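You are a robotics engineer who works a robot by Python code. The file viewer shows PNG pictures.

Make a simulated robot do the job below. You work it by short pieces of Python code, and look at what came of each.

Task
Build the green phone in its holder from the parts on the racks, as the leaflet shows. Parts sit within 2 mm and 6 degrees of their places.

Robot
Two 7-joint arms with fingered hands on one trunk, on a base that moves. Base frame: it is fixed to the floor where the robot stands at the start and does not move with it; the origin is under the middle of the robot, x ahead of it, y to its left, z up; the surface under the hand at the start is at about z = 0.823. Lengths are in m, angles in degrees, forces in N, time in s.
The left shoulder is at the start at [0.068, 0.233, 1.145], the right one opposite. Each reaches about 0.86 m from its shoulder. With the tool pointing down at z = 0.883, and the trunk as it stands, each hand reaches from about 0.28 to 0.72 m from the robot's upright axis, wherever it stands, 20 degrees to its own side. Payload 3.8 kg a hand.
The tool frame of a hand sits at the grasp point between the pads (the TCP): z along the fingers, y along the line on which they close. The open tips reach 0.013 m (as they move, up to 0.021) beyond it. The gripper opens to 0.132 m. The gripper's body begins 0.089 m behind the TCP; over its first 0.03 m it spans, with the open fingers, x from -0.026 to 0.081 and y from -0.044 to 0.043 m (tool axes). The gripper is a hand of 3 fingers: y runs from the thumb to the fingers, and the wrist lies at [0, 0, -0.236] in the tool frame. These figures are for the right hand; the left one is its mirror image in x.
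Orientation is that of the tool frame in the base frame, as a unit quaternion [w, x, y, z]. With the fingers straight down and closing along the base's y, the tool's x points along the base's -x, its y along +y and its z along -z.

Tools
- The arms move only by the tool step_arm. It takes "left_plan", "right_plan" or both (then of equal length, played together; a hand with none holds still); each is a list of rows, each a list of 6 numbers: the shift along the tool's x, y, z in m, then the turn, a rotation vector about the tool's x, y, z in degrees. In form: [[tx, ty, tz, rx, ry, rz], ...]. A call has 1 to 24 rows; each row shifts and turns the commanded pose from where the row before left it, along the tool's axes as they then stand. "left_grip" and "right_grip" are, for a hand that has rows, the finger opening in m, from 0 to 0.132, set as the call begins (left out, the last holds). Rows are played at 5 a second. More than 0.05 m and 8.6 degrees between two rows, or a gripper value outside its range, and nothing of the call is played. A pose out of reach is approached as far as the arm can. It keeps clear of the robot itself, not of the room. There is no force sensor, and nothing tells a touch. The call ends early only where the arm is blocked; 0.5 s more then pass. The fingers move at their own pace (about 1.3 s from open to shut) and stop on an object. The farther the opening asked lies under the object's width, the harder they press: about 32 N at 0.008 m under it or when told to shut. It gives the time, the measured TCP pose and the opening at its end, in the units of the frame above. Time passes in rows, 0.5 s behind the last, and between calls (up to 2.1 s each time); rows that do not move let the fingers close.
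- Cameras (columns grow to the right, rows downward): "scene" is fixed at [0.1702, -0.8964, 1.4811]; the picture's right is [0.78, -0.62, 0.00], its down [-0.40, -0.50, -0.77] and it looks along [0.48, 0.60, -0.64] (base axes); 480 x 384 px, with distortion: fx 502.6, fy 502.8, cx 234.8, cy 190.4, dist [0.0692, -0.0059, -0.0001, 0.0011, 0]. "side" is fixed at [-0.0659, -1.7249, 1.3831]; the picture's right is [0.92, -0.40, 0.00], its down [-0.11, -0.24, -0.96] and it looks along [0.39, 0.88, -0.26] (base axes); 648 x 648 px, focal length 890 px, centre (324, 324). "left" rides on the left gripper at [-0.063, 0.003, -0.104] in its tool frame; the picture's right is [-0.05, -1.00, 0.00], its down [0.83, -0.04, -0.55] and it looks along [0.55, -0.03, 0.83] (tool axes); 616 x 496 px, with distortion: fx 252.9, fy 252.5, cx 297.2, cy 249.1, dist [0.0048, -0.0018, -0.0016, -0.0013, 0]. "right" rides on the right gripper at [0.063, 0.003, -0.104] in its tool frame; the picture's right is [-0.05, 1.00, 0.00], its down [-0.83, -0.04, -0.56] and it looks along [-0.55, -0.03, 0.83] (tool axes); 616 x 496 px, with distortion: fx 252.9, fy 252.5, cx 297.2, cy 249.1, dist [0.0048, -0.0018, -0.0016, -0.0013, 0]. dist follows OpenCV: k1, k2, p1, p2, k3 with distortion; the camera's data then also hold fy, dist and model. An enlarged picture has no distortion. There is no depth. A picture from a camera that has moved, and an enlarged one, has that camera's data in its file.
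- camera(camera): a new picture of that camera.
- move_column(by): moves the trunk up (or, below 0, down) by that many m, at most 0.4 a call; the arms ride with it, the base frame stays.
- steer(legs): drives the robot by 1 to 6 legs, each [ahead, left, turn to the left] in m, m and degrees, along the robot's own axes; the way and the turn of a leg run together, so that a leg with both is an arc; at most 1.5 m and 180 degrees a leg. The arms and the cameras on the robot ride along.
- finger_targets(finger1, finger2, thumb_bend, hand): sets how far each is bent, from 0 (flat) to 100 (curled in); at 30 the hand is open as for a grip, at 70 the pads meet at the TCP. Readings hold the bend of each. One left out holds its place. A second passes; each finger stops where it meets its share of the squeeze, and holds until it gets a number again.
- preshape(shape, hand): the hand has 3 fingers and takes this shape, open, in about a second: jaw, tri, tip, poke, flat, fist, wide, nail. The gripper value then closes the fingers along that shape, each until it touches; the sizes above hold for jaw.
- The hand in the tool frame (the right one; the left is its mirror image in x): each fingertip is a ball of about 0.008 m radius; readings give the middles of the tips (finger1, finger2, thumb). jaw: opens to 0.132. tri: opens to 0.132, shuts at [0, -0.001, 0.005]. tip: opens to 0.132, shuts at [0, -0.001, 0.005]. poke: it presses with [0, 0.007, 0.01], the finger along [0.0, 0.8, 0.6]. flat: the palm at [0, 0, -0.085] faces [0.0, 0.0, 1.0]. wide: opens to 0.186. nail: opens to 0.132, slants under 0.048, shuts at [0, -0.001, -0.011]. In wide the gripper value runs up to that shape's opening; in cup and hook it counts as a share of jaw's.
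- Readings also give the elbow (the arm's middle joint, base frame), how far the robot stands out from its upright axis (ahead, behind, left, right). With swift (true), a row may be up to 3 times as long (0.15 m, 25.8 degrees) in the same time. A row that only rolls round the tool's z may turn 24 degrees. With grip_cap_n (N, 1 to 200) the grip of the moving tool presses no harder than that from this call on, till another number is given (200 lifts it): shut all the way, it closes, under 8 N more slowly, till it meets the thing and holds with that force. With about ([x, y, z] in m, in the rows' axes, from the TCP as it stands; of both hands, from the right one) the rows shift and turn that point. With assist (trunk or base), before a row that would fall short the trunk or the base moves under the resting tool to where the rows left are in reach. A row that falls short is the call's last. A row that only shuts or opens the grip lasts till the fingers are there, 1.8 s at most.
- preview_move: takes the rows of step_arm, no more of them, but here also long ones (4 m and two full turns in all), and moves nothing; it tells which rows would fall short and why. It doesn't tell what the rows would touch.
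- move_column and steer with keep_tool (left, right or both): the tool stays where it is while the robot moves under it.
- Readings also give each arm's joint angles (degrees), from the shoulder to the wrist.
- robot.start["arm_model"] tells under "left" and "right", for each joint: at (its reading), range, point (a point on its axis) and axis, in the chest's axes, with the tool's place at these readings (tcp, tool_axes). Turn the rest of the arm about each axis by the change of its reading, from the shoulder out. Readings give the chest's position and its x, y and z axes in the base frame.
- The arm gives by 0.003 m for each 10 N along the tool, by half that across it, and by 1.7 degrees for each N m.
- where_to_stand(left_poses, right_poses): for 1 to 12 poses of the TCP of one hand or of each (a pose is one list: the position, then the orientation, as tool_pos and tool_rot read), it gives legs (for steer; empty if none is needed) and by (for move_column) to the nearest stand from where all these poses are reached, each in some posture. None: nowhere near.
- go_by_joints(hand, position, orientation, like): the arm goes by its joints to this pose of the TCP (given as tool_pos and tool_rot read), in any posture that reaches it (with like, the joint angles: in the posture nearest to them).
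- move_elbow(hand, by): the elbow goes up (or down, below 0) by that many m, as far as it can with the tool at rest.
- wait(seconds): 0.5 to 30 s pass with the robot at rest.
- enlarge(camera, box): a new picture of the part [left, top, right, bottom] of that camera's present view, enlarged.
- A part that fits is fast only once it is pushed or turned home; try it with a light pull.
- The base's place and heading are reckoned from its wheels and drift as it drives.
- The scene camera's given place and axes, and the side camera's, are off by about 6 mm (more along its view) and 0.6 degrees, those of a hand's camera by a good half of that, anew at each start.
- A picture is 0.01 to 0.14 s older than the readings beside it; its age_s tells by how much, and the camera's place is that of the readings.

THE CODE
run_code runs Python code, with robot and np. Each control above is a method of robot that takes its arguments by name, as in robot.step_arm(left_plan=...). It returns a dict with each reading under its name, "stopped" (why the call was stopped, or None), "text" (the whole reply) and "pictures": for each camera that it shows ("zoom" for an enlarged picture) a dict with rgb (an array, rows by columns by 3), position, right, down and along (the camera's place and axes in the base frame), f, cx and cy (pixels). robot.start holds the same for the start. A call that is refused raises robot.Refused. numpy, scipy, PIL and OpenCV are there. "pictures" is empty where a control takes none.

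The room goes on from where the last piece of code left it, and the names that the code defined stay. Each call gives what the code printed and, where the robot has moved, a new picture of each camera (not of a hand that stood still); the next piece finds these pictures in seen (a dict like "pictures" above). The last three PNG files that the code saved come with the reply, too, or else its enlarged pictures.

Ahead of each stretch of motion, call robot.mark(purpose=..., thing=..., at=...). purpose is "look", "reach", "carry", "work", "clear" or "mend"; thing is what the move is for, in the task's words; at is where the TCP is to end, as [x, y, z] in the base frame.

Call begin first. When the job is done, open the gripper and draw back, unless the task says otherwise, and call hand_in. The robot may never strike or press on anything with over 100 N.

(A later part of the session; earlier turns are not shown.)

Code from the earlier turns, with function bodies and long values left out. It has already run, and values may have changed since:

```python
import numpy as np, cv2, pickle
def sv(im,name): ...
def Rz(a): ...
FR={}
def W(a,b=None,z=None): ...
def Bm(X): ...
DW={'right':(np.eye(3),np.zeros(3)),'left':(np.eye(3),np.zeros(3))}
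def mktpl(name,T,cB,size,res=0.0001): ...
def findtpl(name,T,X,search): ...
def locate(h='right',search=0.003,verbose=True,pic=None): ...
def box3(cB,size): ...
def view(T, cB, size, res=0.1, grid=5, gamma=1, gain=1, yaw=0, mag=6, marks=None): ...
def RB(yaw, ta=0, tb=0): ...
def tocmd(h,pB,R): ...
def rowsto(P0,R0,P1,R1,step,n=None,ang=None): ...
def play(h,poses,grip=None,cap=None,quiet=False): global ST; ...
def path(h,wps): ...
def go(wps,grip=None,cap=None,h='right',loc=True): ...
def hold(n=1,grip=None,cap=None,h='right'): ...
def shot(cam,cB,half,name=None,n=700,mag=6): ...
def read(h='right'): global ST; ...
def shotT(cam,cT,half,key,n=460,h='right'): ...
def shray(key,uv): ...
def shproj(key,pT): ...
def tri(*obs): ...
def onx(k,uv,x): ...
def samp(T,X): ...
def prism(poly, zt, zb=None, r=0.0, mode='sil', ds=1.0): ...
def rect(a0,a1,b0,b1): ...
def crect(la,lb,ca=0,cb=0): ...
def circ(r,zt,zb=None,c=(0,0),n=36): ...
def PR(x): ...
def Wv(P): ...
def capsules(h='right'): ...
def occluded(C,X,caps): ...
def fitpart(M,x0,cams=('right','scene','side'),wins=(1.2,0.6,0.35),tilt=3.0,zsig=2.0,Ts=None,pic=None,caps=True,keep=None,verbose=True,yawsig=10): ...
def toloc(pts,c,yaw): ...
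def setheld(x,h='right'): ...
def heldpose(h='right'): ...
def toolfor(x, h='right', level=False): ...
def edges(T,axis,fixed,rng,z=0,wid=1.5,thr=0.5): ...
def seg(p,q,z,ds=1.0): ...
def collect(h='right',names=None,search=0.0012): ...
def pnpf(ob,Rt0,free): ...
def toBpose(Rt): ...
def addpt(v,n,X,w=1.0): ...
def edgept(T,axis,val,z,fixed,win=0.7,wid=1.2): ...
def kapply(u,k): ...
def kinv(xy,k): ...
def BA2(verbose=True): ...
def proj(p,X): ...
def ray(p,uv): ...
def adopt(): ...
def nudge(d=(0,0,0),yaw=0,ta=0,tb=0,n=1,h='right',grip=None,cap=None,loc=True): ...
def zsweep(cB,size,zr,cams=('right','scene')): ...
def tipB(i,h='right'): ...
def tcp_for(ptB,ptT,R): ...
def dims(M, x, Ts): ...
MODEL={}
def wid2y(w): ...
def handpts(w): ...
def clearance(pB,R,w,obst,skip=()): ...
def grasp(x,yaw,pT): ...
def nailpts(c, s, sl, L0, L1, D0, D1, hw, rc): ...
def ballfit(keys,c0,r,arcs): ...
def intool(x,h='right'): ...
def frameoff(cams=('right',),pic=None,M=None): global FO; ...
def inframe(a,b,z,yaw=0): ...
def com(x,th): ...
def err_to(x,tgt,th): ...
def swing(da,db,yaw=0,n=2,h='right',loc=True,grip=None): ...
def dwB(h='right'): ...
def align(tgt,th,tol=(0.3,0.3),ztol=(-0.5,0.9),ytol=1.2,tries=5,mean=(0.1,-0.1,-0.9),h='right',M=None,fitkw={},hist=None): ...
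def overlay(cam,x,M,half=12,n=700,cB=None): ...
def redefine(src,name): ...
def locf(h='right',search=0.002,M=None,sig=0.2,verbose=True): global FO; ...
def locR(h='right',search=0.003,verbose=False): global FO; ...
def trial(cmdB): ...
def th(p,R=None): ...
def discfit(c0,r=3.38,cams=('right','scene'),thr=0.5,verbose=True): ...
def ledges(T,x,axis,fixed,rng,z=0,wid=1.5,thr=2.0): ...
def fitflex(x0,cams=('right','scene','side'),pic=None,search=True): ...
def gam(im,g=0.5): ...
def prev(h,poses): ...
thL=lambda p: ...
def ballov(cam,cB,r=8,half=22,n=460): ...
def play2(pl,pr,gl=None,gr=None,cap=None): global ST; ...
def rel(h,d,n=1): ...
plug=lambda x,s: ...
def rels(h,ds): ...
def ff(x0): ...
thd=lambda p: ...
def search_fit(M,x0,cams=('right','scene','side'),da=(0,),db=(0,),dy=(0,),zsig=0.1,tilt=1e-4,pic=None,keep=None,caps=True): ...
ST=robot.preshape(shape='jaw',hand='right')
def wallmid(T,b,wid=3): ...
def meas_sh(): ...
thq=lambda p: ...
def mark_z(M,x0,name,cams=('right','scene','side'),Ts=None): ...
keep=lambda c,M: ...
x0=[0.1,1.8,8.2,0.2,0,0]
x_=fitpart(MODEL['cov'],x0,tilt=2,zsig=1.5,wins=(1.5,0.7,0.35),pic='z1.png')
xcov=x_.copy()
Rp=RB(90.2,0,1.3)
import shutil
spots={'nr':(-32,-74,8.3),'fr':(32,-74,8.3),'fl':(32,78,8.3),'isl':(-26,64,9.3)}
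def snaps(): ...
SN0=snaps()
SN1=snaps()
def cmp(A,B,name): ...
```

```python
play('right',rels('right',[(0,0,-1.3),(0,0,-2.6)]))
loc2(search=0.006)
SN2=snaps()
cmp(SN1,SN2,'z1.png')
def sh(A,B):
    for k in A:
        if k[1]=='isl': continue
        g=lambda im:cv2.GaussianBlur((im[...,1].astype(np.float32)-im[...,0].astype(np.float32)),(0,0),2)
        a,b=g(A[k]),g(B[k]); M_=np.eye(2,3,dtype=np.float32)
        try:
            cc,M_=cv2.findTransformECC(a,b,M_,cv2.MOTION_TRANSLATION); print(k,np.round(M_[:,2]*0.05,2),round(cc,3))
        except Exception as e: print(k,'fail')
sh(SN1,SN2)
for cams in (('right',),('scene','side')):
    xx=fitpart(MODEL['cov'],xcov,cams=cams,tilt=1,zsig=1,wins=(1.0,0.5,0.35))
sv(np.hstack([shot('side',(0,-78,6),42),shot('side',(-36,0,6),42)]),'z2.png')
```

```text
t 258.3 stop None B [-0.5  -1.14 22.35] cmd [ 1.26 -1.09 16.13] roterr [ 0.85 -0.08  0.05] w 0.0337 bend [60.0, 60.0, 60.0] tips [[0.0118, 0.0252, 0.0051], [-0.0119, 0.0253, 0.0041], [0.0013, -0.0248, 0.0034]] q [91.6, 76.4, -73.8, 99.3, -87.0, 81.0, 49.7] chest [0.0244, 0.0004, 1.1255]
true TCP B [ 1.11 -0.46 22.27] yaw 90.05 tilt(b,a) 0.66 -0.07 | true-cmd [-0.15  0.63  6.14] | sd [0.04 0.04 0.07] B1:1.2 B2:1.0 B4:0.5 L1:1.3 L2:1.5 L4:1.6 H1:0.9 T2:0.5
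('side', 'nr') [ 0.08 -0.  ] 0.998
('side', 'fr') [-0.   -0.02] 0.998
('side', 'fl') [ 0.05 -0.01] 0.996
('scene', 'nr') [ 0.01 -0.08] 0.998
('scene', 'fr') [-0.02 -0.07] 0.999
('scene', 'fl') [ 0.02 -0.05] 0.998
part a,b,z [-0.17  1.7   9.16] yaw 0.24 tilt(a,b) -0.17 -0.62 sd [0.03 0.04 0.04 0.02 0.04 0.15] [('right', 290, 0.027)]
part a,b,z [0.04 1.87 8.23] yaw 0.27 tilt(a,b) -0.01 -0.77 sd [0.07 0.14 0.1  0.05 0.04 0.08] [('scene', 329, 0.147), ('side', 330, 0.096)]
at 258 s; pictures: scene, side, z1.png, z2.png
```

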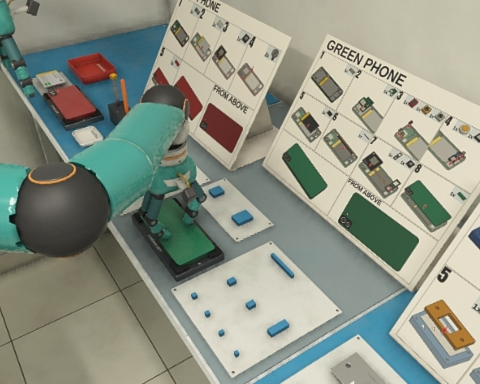

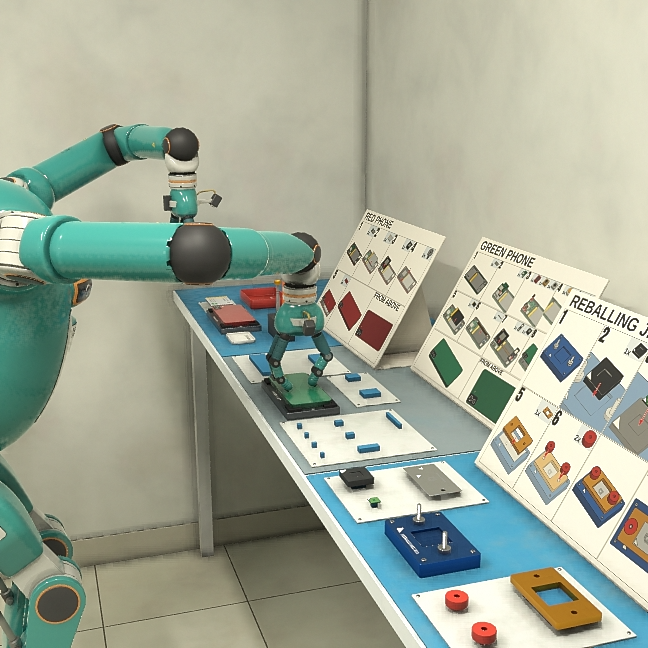

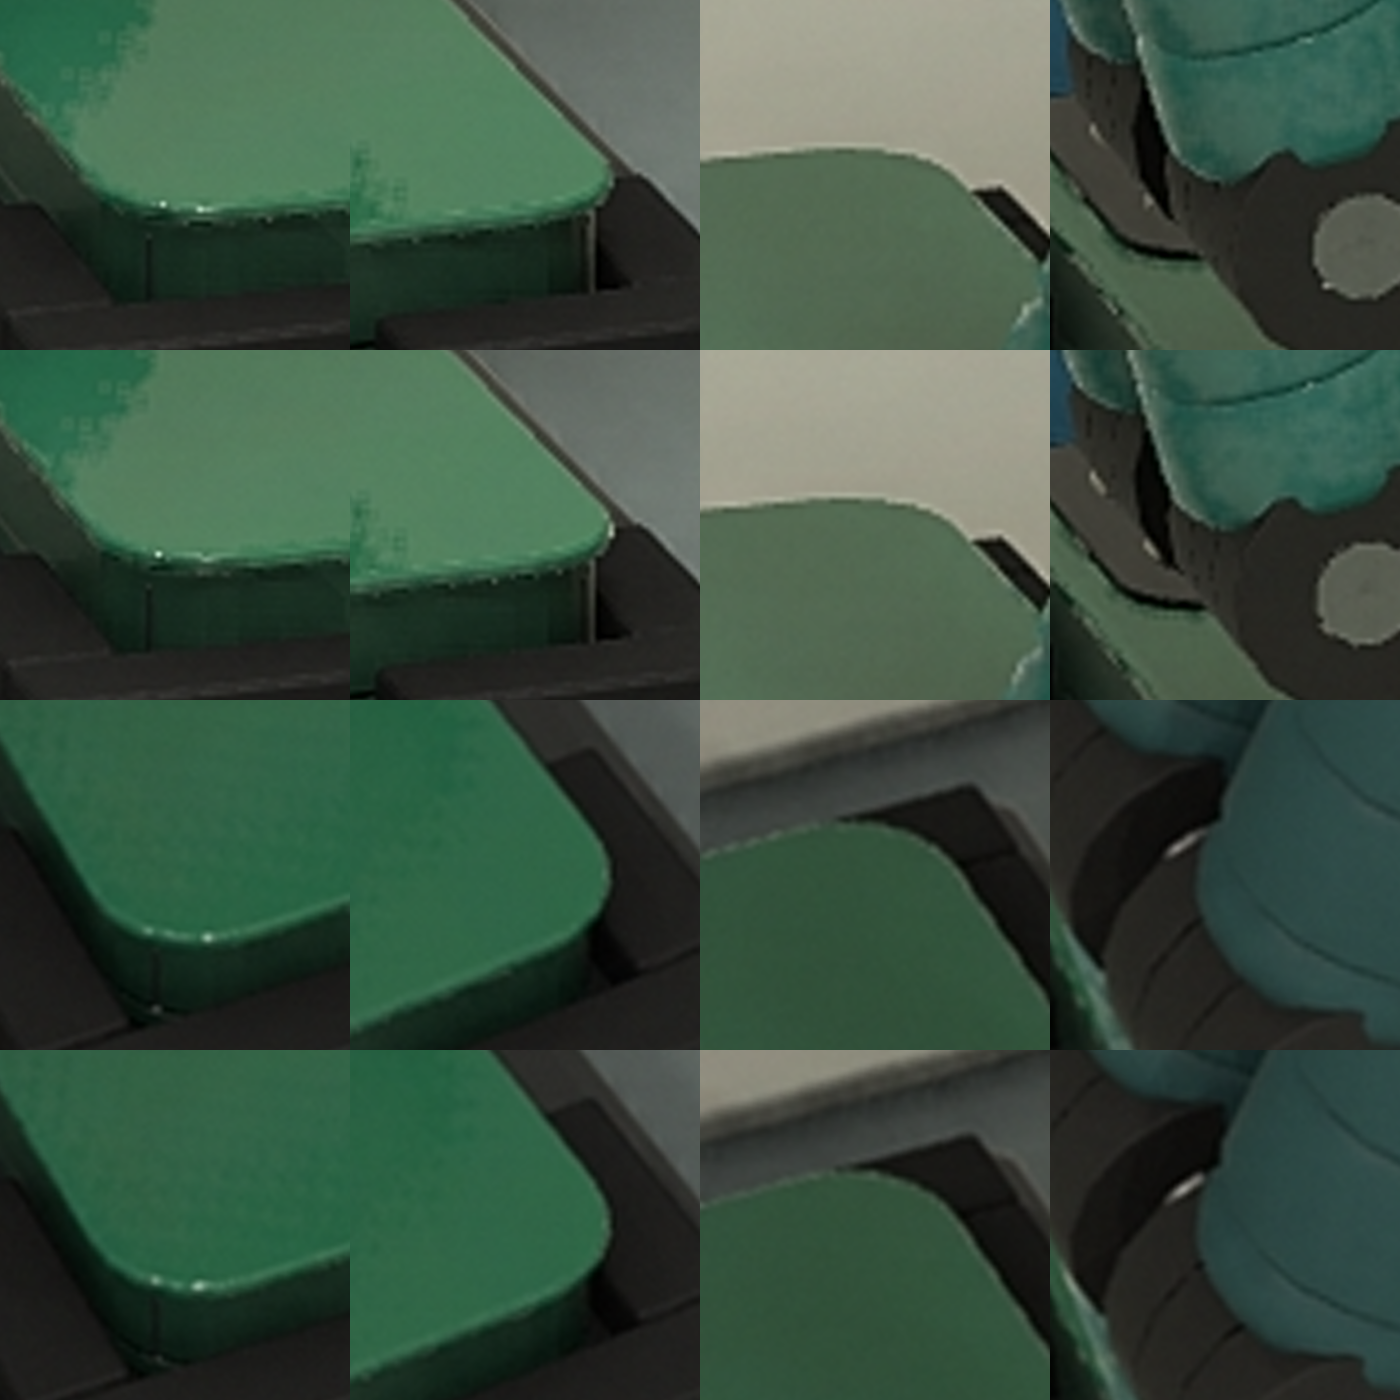

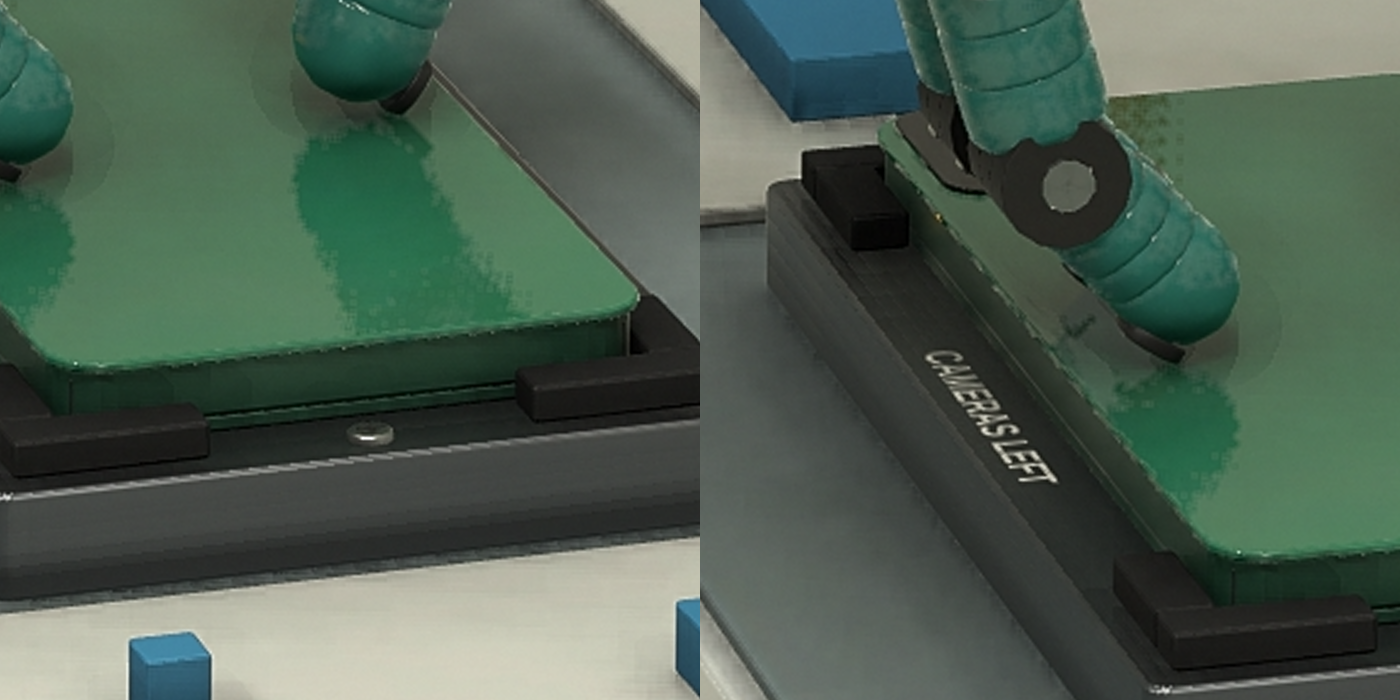

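```python
robot.mark(purpose='clear',thing='green back cover',at=[float(v) for v in W((-45,-25,150))])
play('right',rels('right',[(0,0,3),(0,0,6.5),(0,0,11),(0,0,22)]))
DW['right']=(np.eye(3),Rz(FR['yaw'])@np.array([-1.4,0.8,-1.6])/1000)
go([((-6,-3,62),RB(90),16),((-45,-25,150),RB(85),26)],grip=0.132,loc=False)
loc2(search=0.004)
SN3=snaps(); sh(SN2,SN3)
for cams in (('right',),('scene','side')):
    xx=fitpart(MODEL['cov'],xcov,cams=cams,tilt=1,zsig=1,wins=(1.2,0.6,0.35))
xfin=fitpart(MODEL['cov'],xcov,tilt=1,zsig=1,wins=(1.2,0.6,0.35))
sv(np.hstack([shot('side',(0,2,6),95),shot('scene',(0,2,6),95)]),'z1.png')
sv(view('right',(0,2,8.3),(120,210),res=0.16,grid=0),'z2.png')
sv(np.hstack([shot('side',(-34,62,6),28),shot('scene',(-30,62,6),28)]),'z3.png')
```

```text
t 259.6 stop None B [-2.13 -0.91 36.95] cmd [ 1.26 -1.09 38.13] roterr [-0.12 -0.03  0.05] w 0.0355 bend [60.0, 60.0, 59.0] tips [[0.0118, 0.0252, 0.0051], [-0.0119, 0.0253, 0.0041], [-0.0003, -0.0271, 0.004]] q [92.9, 76.9, -73.0, 99.4, -85.3, 83.3, 49.4] chest [0.0259, -0.0006, 1.1238]
t 261.2 stop None B [-45.18 -23.06 151.75] cmd [-43.6 -25.8 151.6] roterr [-0.18 -0.15  0.21] w 0.1313 bend [30.0, 30.0, 27.0] tips [[0.0119, 0.0737, 0.0047], [-0.0123, 0.0738, 0.0056], [0.0002, -0.0762, 0.0041]] q [103.6, 89.4, -68.7, 109.2, -75.2, 93.3, 56.0] chest [0.0268, 0.0004, 1.1203]
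true TCP B [-45.7  -23.54 150.99] yaw 84.87 tilt(b,a) -0.03 0.16 | true-cmd [-2.1   2.26 -0.61] | sd [0.11 0.08 0.13] S1:1.0 S3:1.4 B1:0.8 B2:1.0 B3:0.4 L1:0.8 L2:1.3 L3:0.9 L4:1.3 H1:0.2 T1:0.6 T2:0.5
('side', 'nr') [-0.03  0.02] 0.949
('side', 'fr') [ 0.04 -0.06] 0.994
('side', 'fl') [-0.2  -0.01] 0.981
('scene', 'nr') [0.01 0.03] 0.996
('scene', 'fr') [ 0.07 -0.  ] 0.997
('scene', 'fl') [-0.01 -0.02] 0.997
part a,b,z [-0.57  1.33 10.19] yaw 0.25 tilt(a,b) -0.14 -0.33 sd [0.03 0.04 0.16 0.03 0.1  0.17] [('right', 414, 0.025)]
part a,b,z [-0.04  1.75  8.46] yaw 0.33 tilt(a,b) 0.10 -0.69 sd [0.06 0.12 0.08 0.04 0.03 0.07] [('scene', 414, 0.147), ('side', 413, 0.11)]
part a,b,z [-0.32  1.39  8.85] yaw 0.33 tilt(a,b) 0.09 -0.91 sd [0.03 0.04 0.05 0.03 0.04 0.07] [('right', 397, 0.118), ('scene', 414, 0.139), ('side', 414, 0.187)]
at 261 s; pictures: scene, right, side, z1.png, z2.png, z3.png
```

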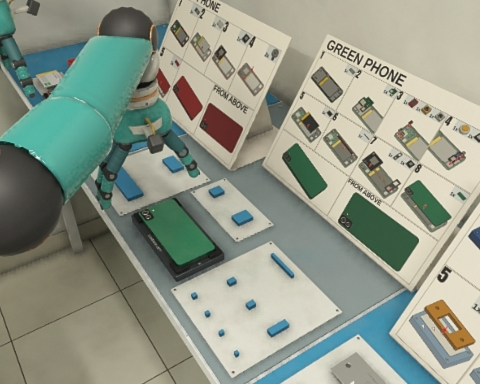

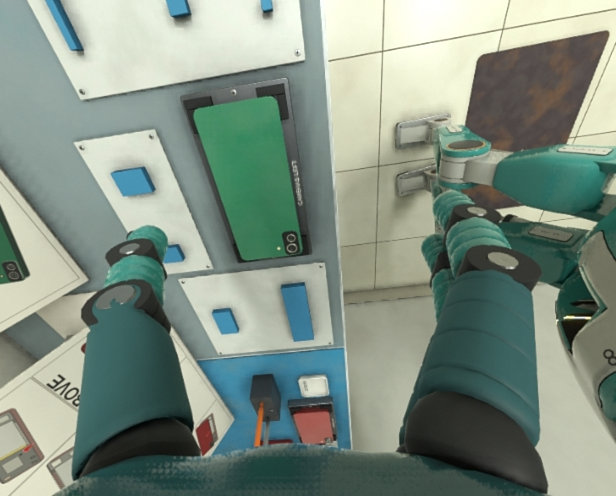

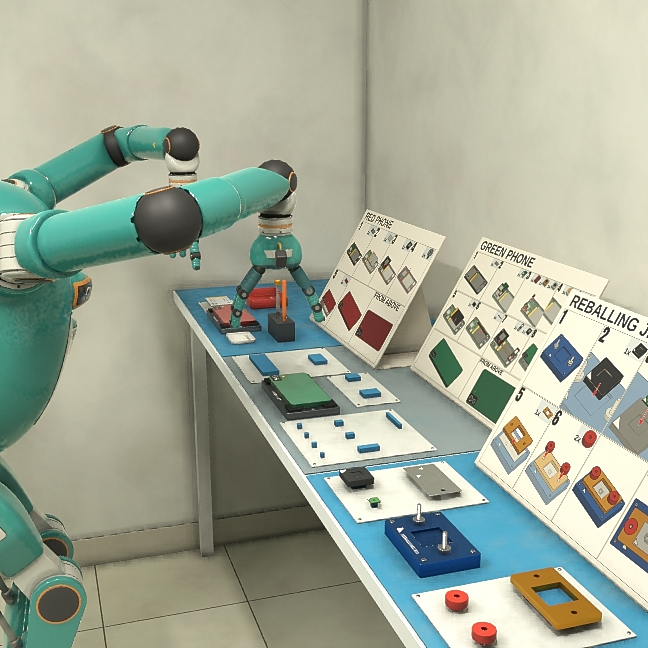

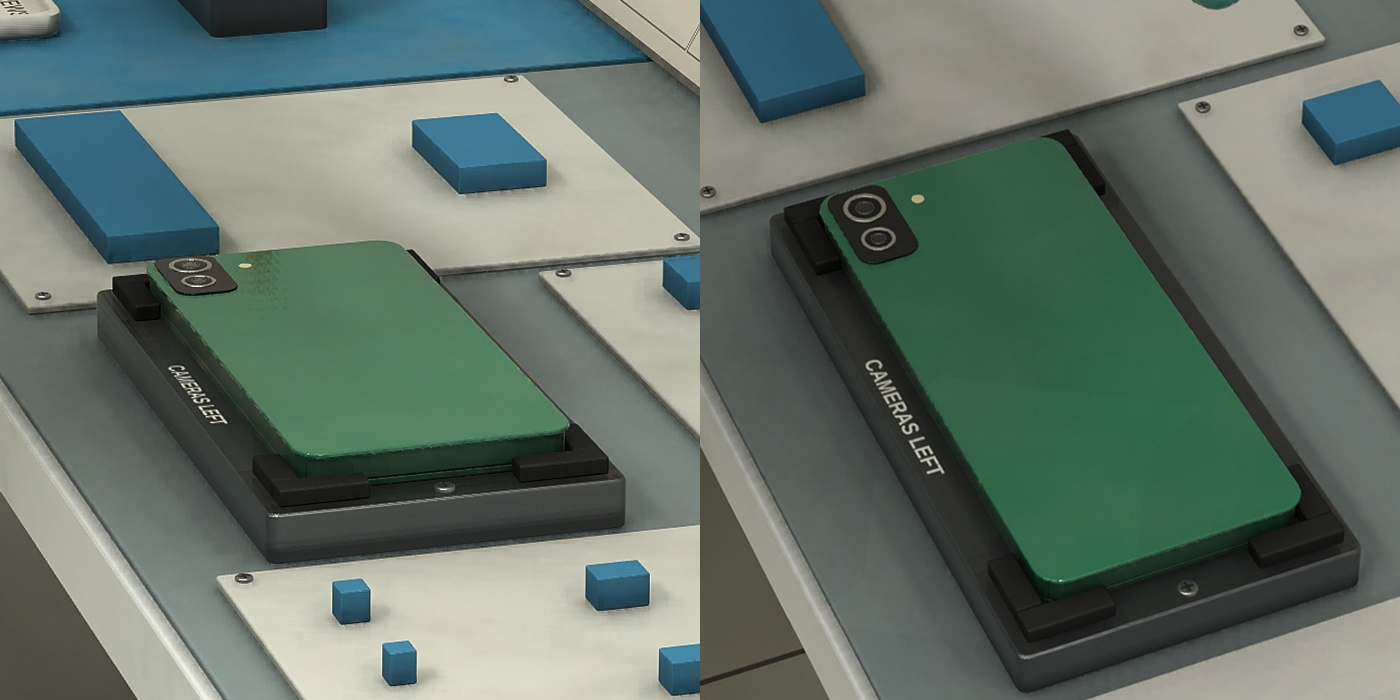

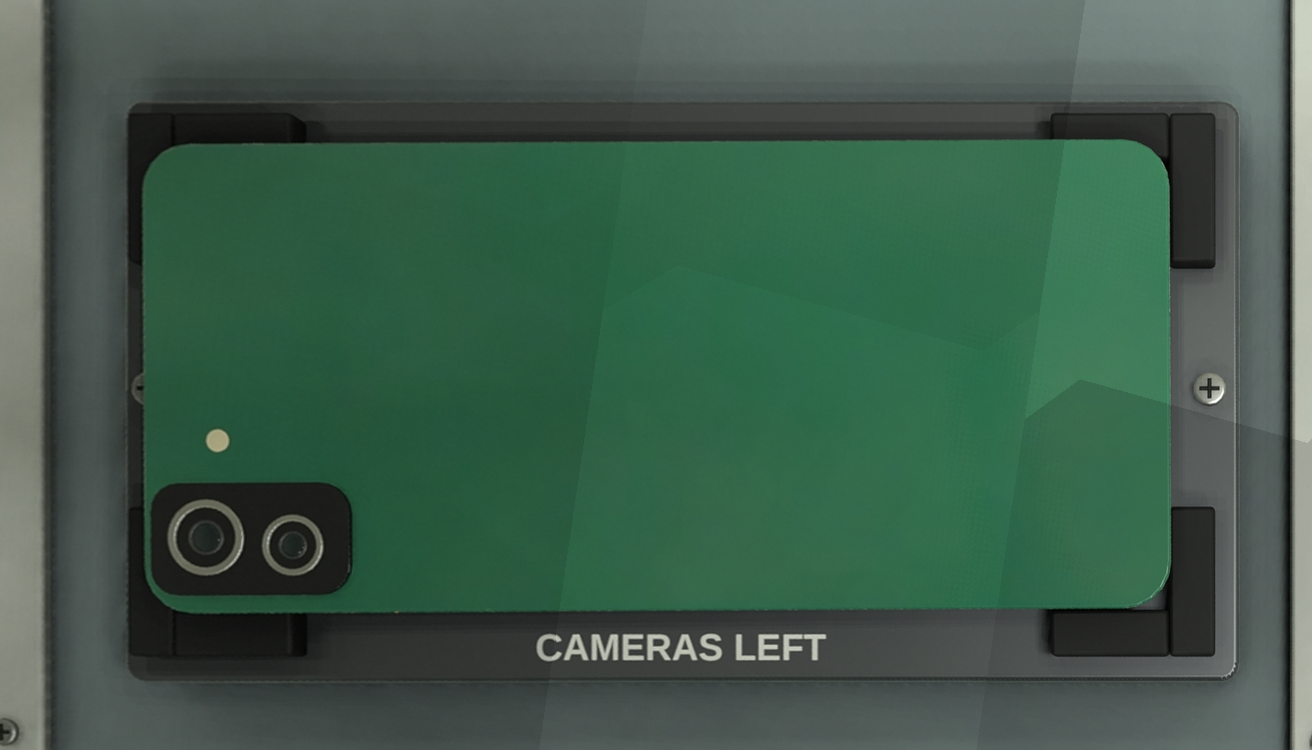

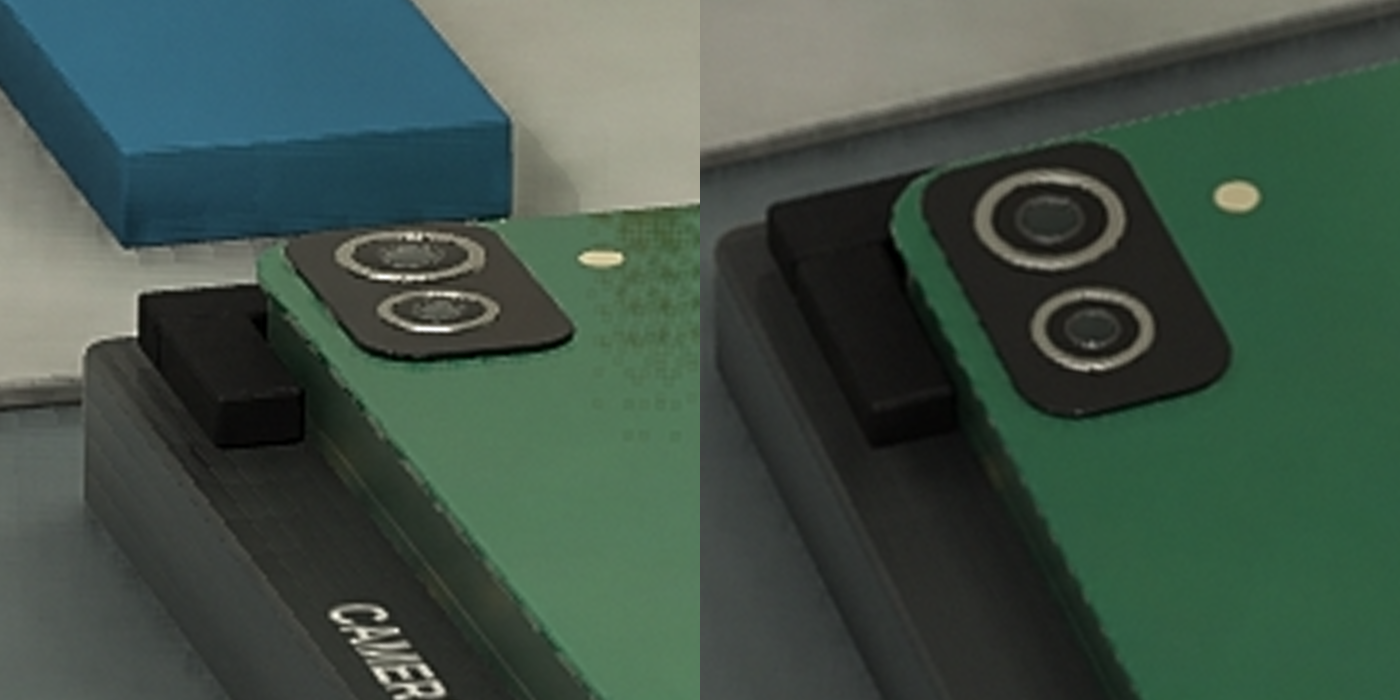

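```python
s0=robot.start['pictures']; 
n1=robot.camera(camera='side')['pictures']['side']['rgb']; n2=robot.camera(camera='scene')['pictures']['scene']['rgb']
crop=lambda im:cv2.resize(im[190:648,160:648],None,fx=1.45,fy=1.45,interpolation=cv2.INTER_CUBIC)
sv(np.hstack([crop(s0['side']['rgb']),crop(n1)]),'z1.png')
up=lambda im:cv2.resize(im,None,fx=1.48,fy=1.48,interpolation=cv2.INTER_CUBIC)
sv(np.hstack([up(s0['scene']['rgb']),up(n2)]),'z2.png')
z=robot.enlarge(camera='scene',box=[265,40,480,290])['pictures']['zoom']['rgb']
sv(cv2.resize(z,None,fx=2,fy=2,interpolation=cv2.INTER_CUBIC),'z3.png')
print([ (k,ST[k]) for k in ST if 'grip' in k or 'open' in k or 'width' in k])
```

```text
[('left_width', 0.1315), ('right_width', 0.1313)]
at 261 s; pictures: z1.png, z2.png, z3.png
```

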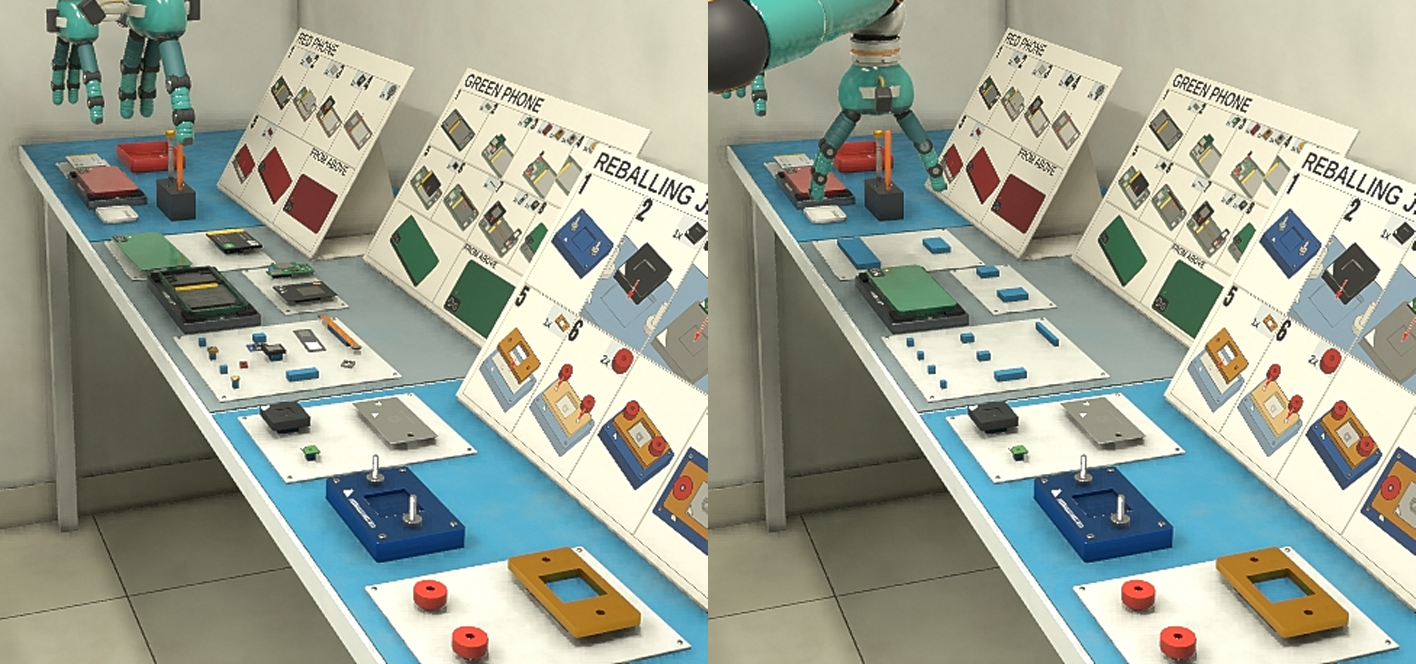

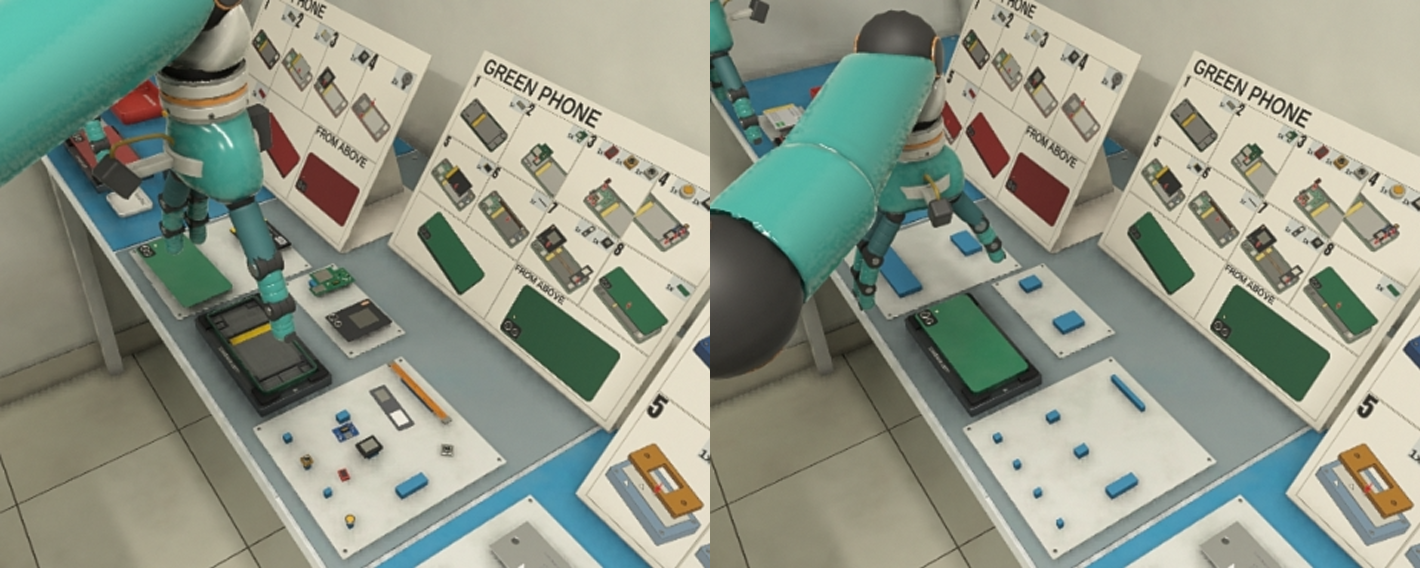

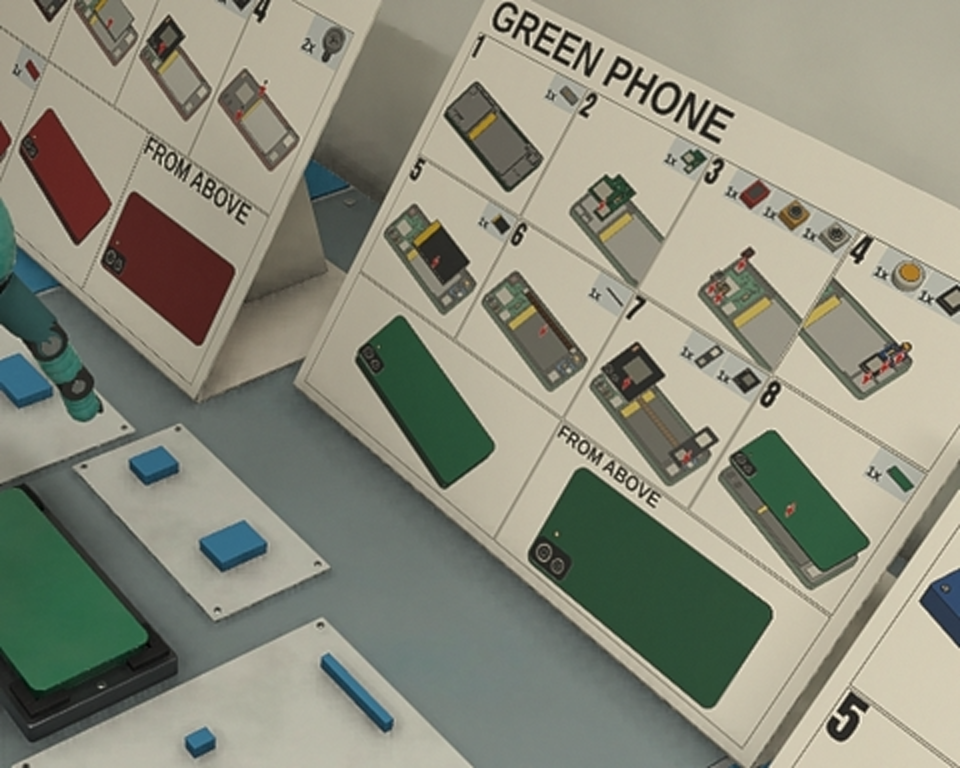

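Request:
hand_in()

```text
Handed in.
```

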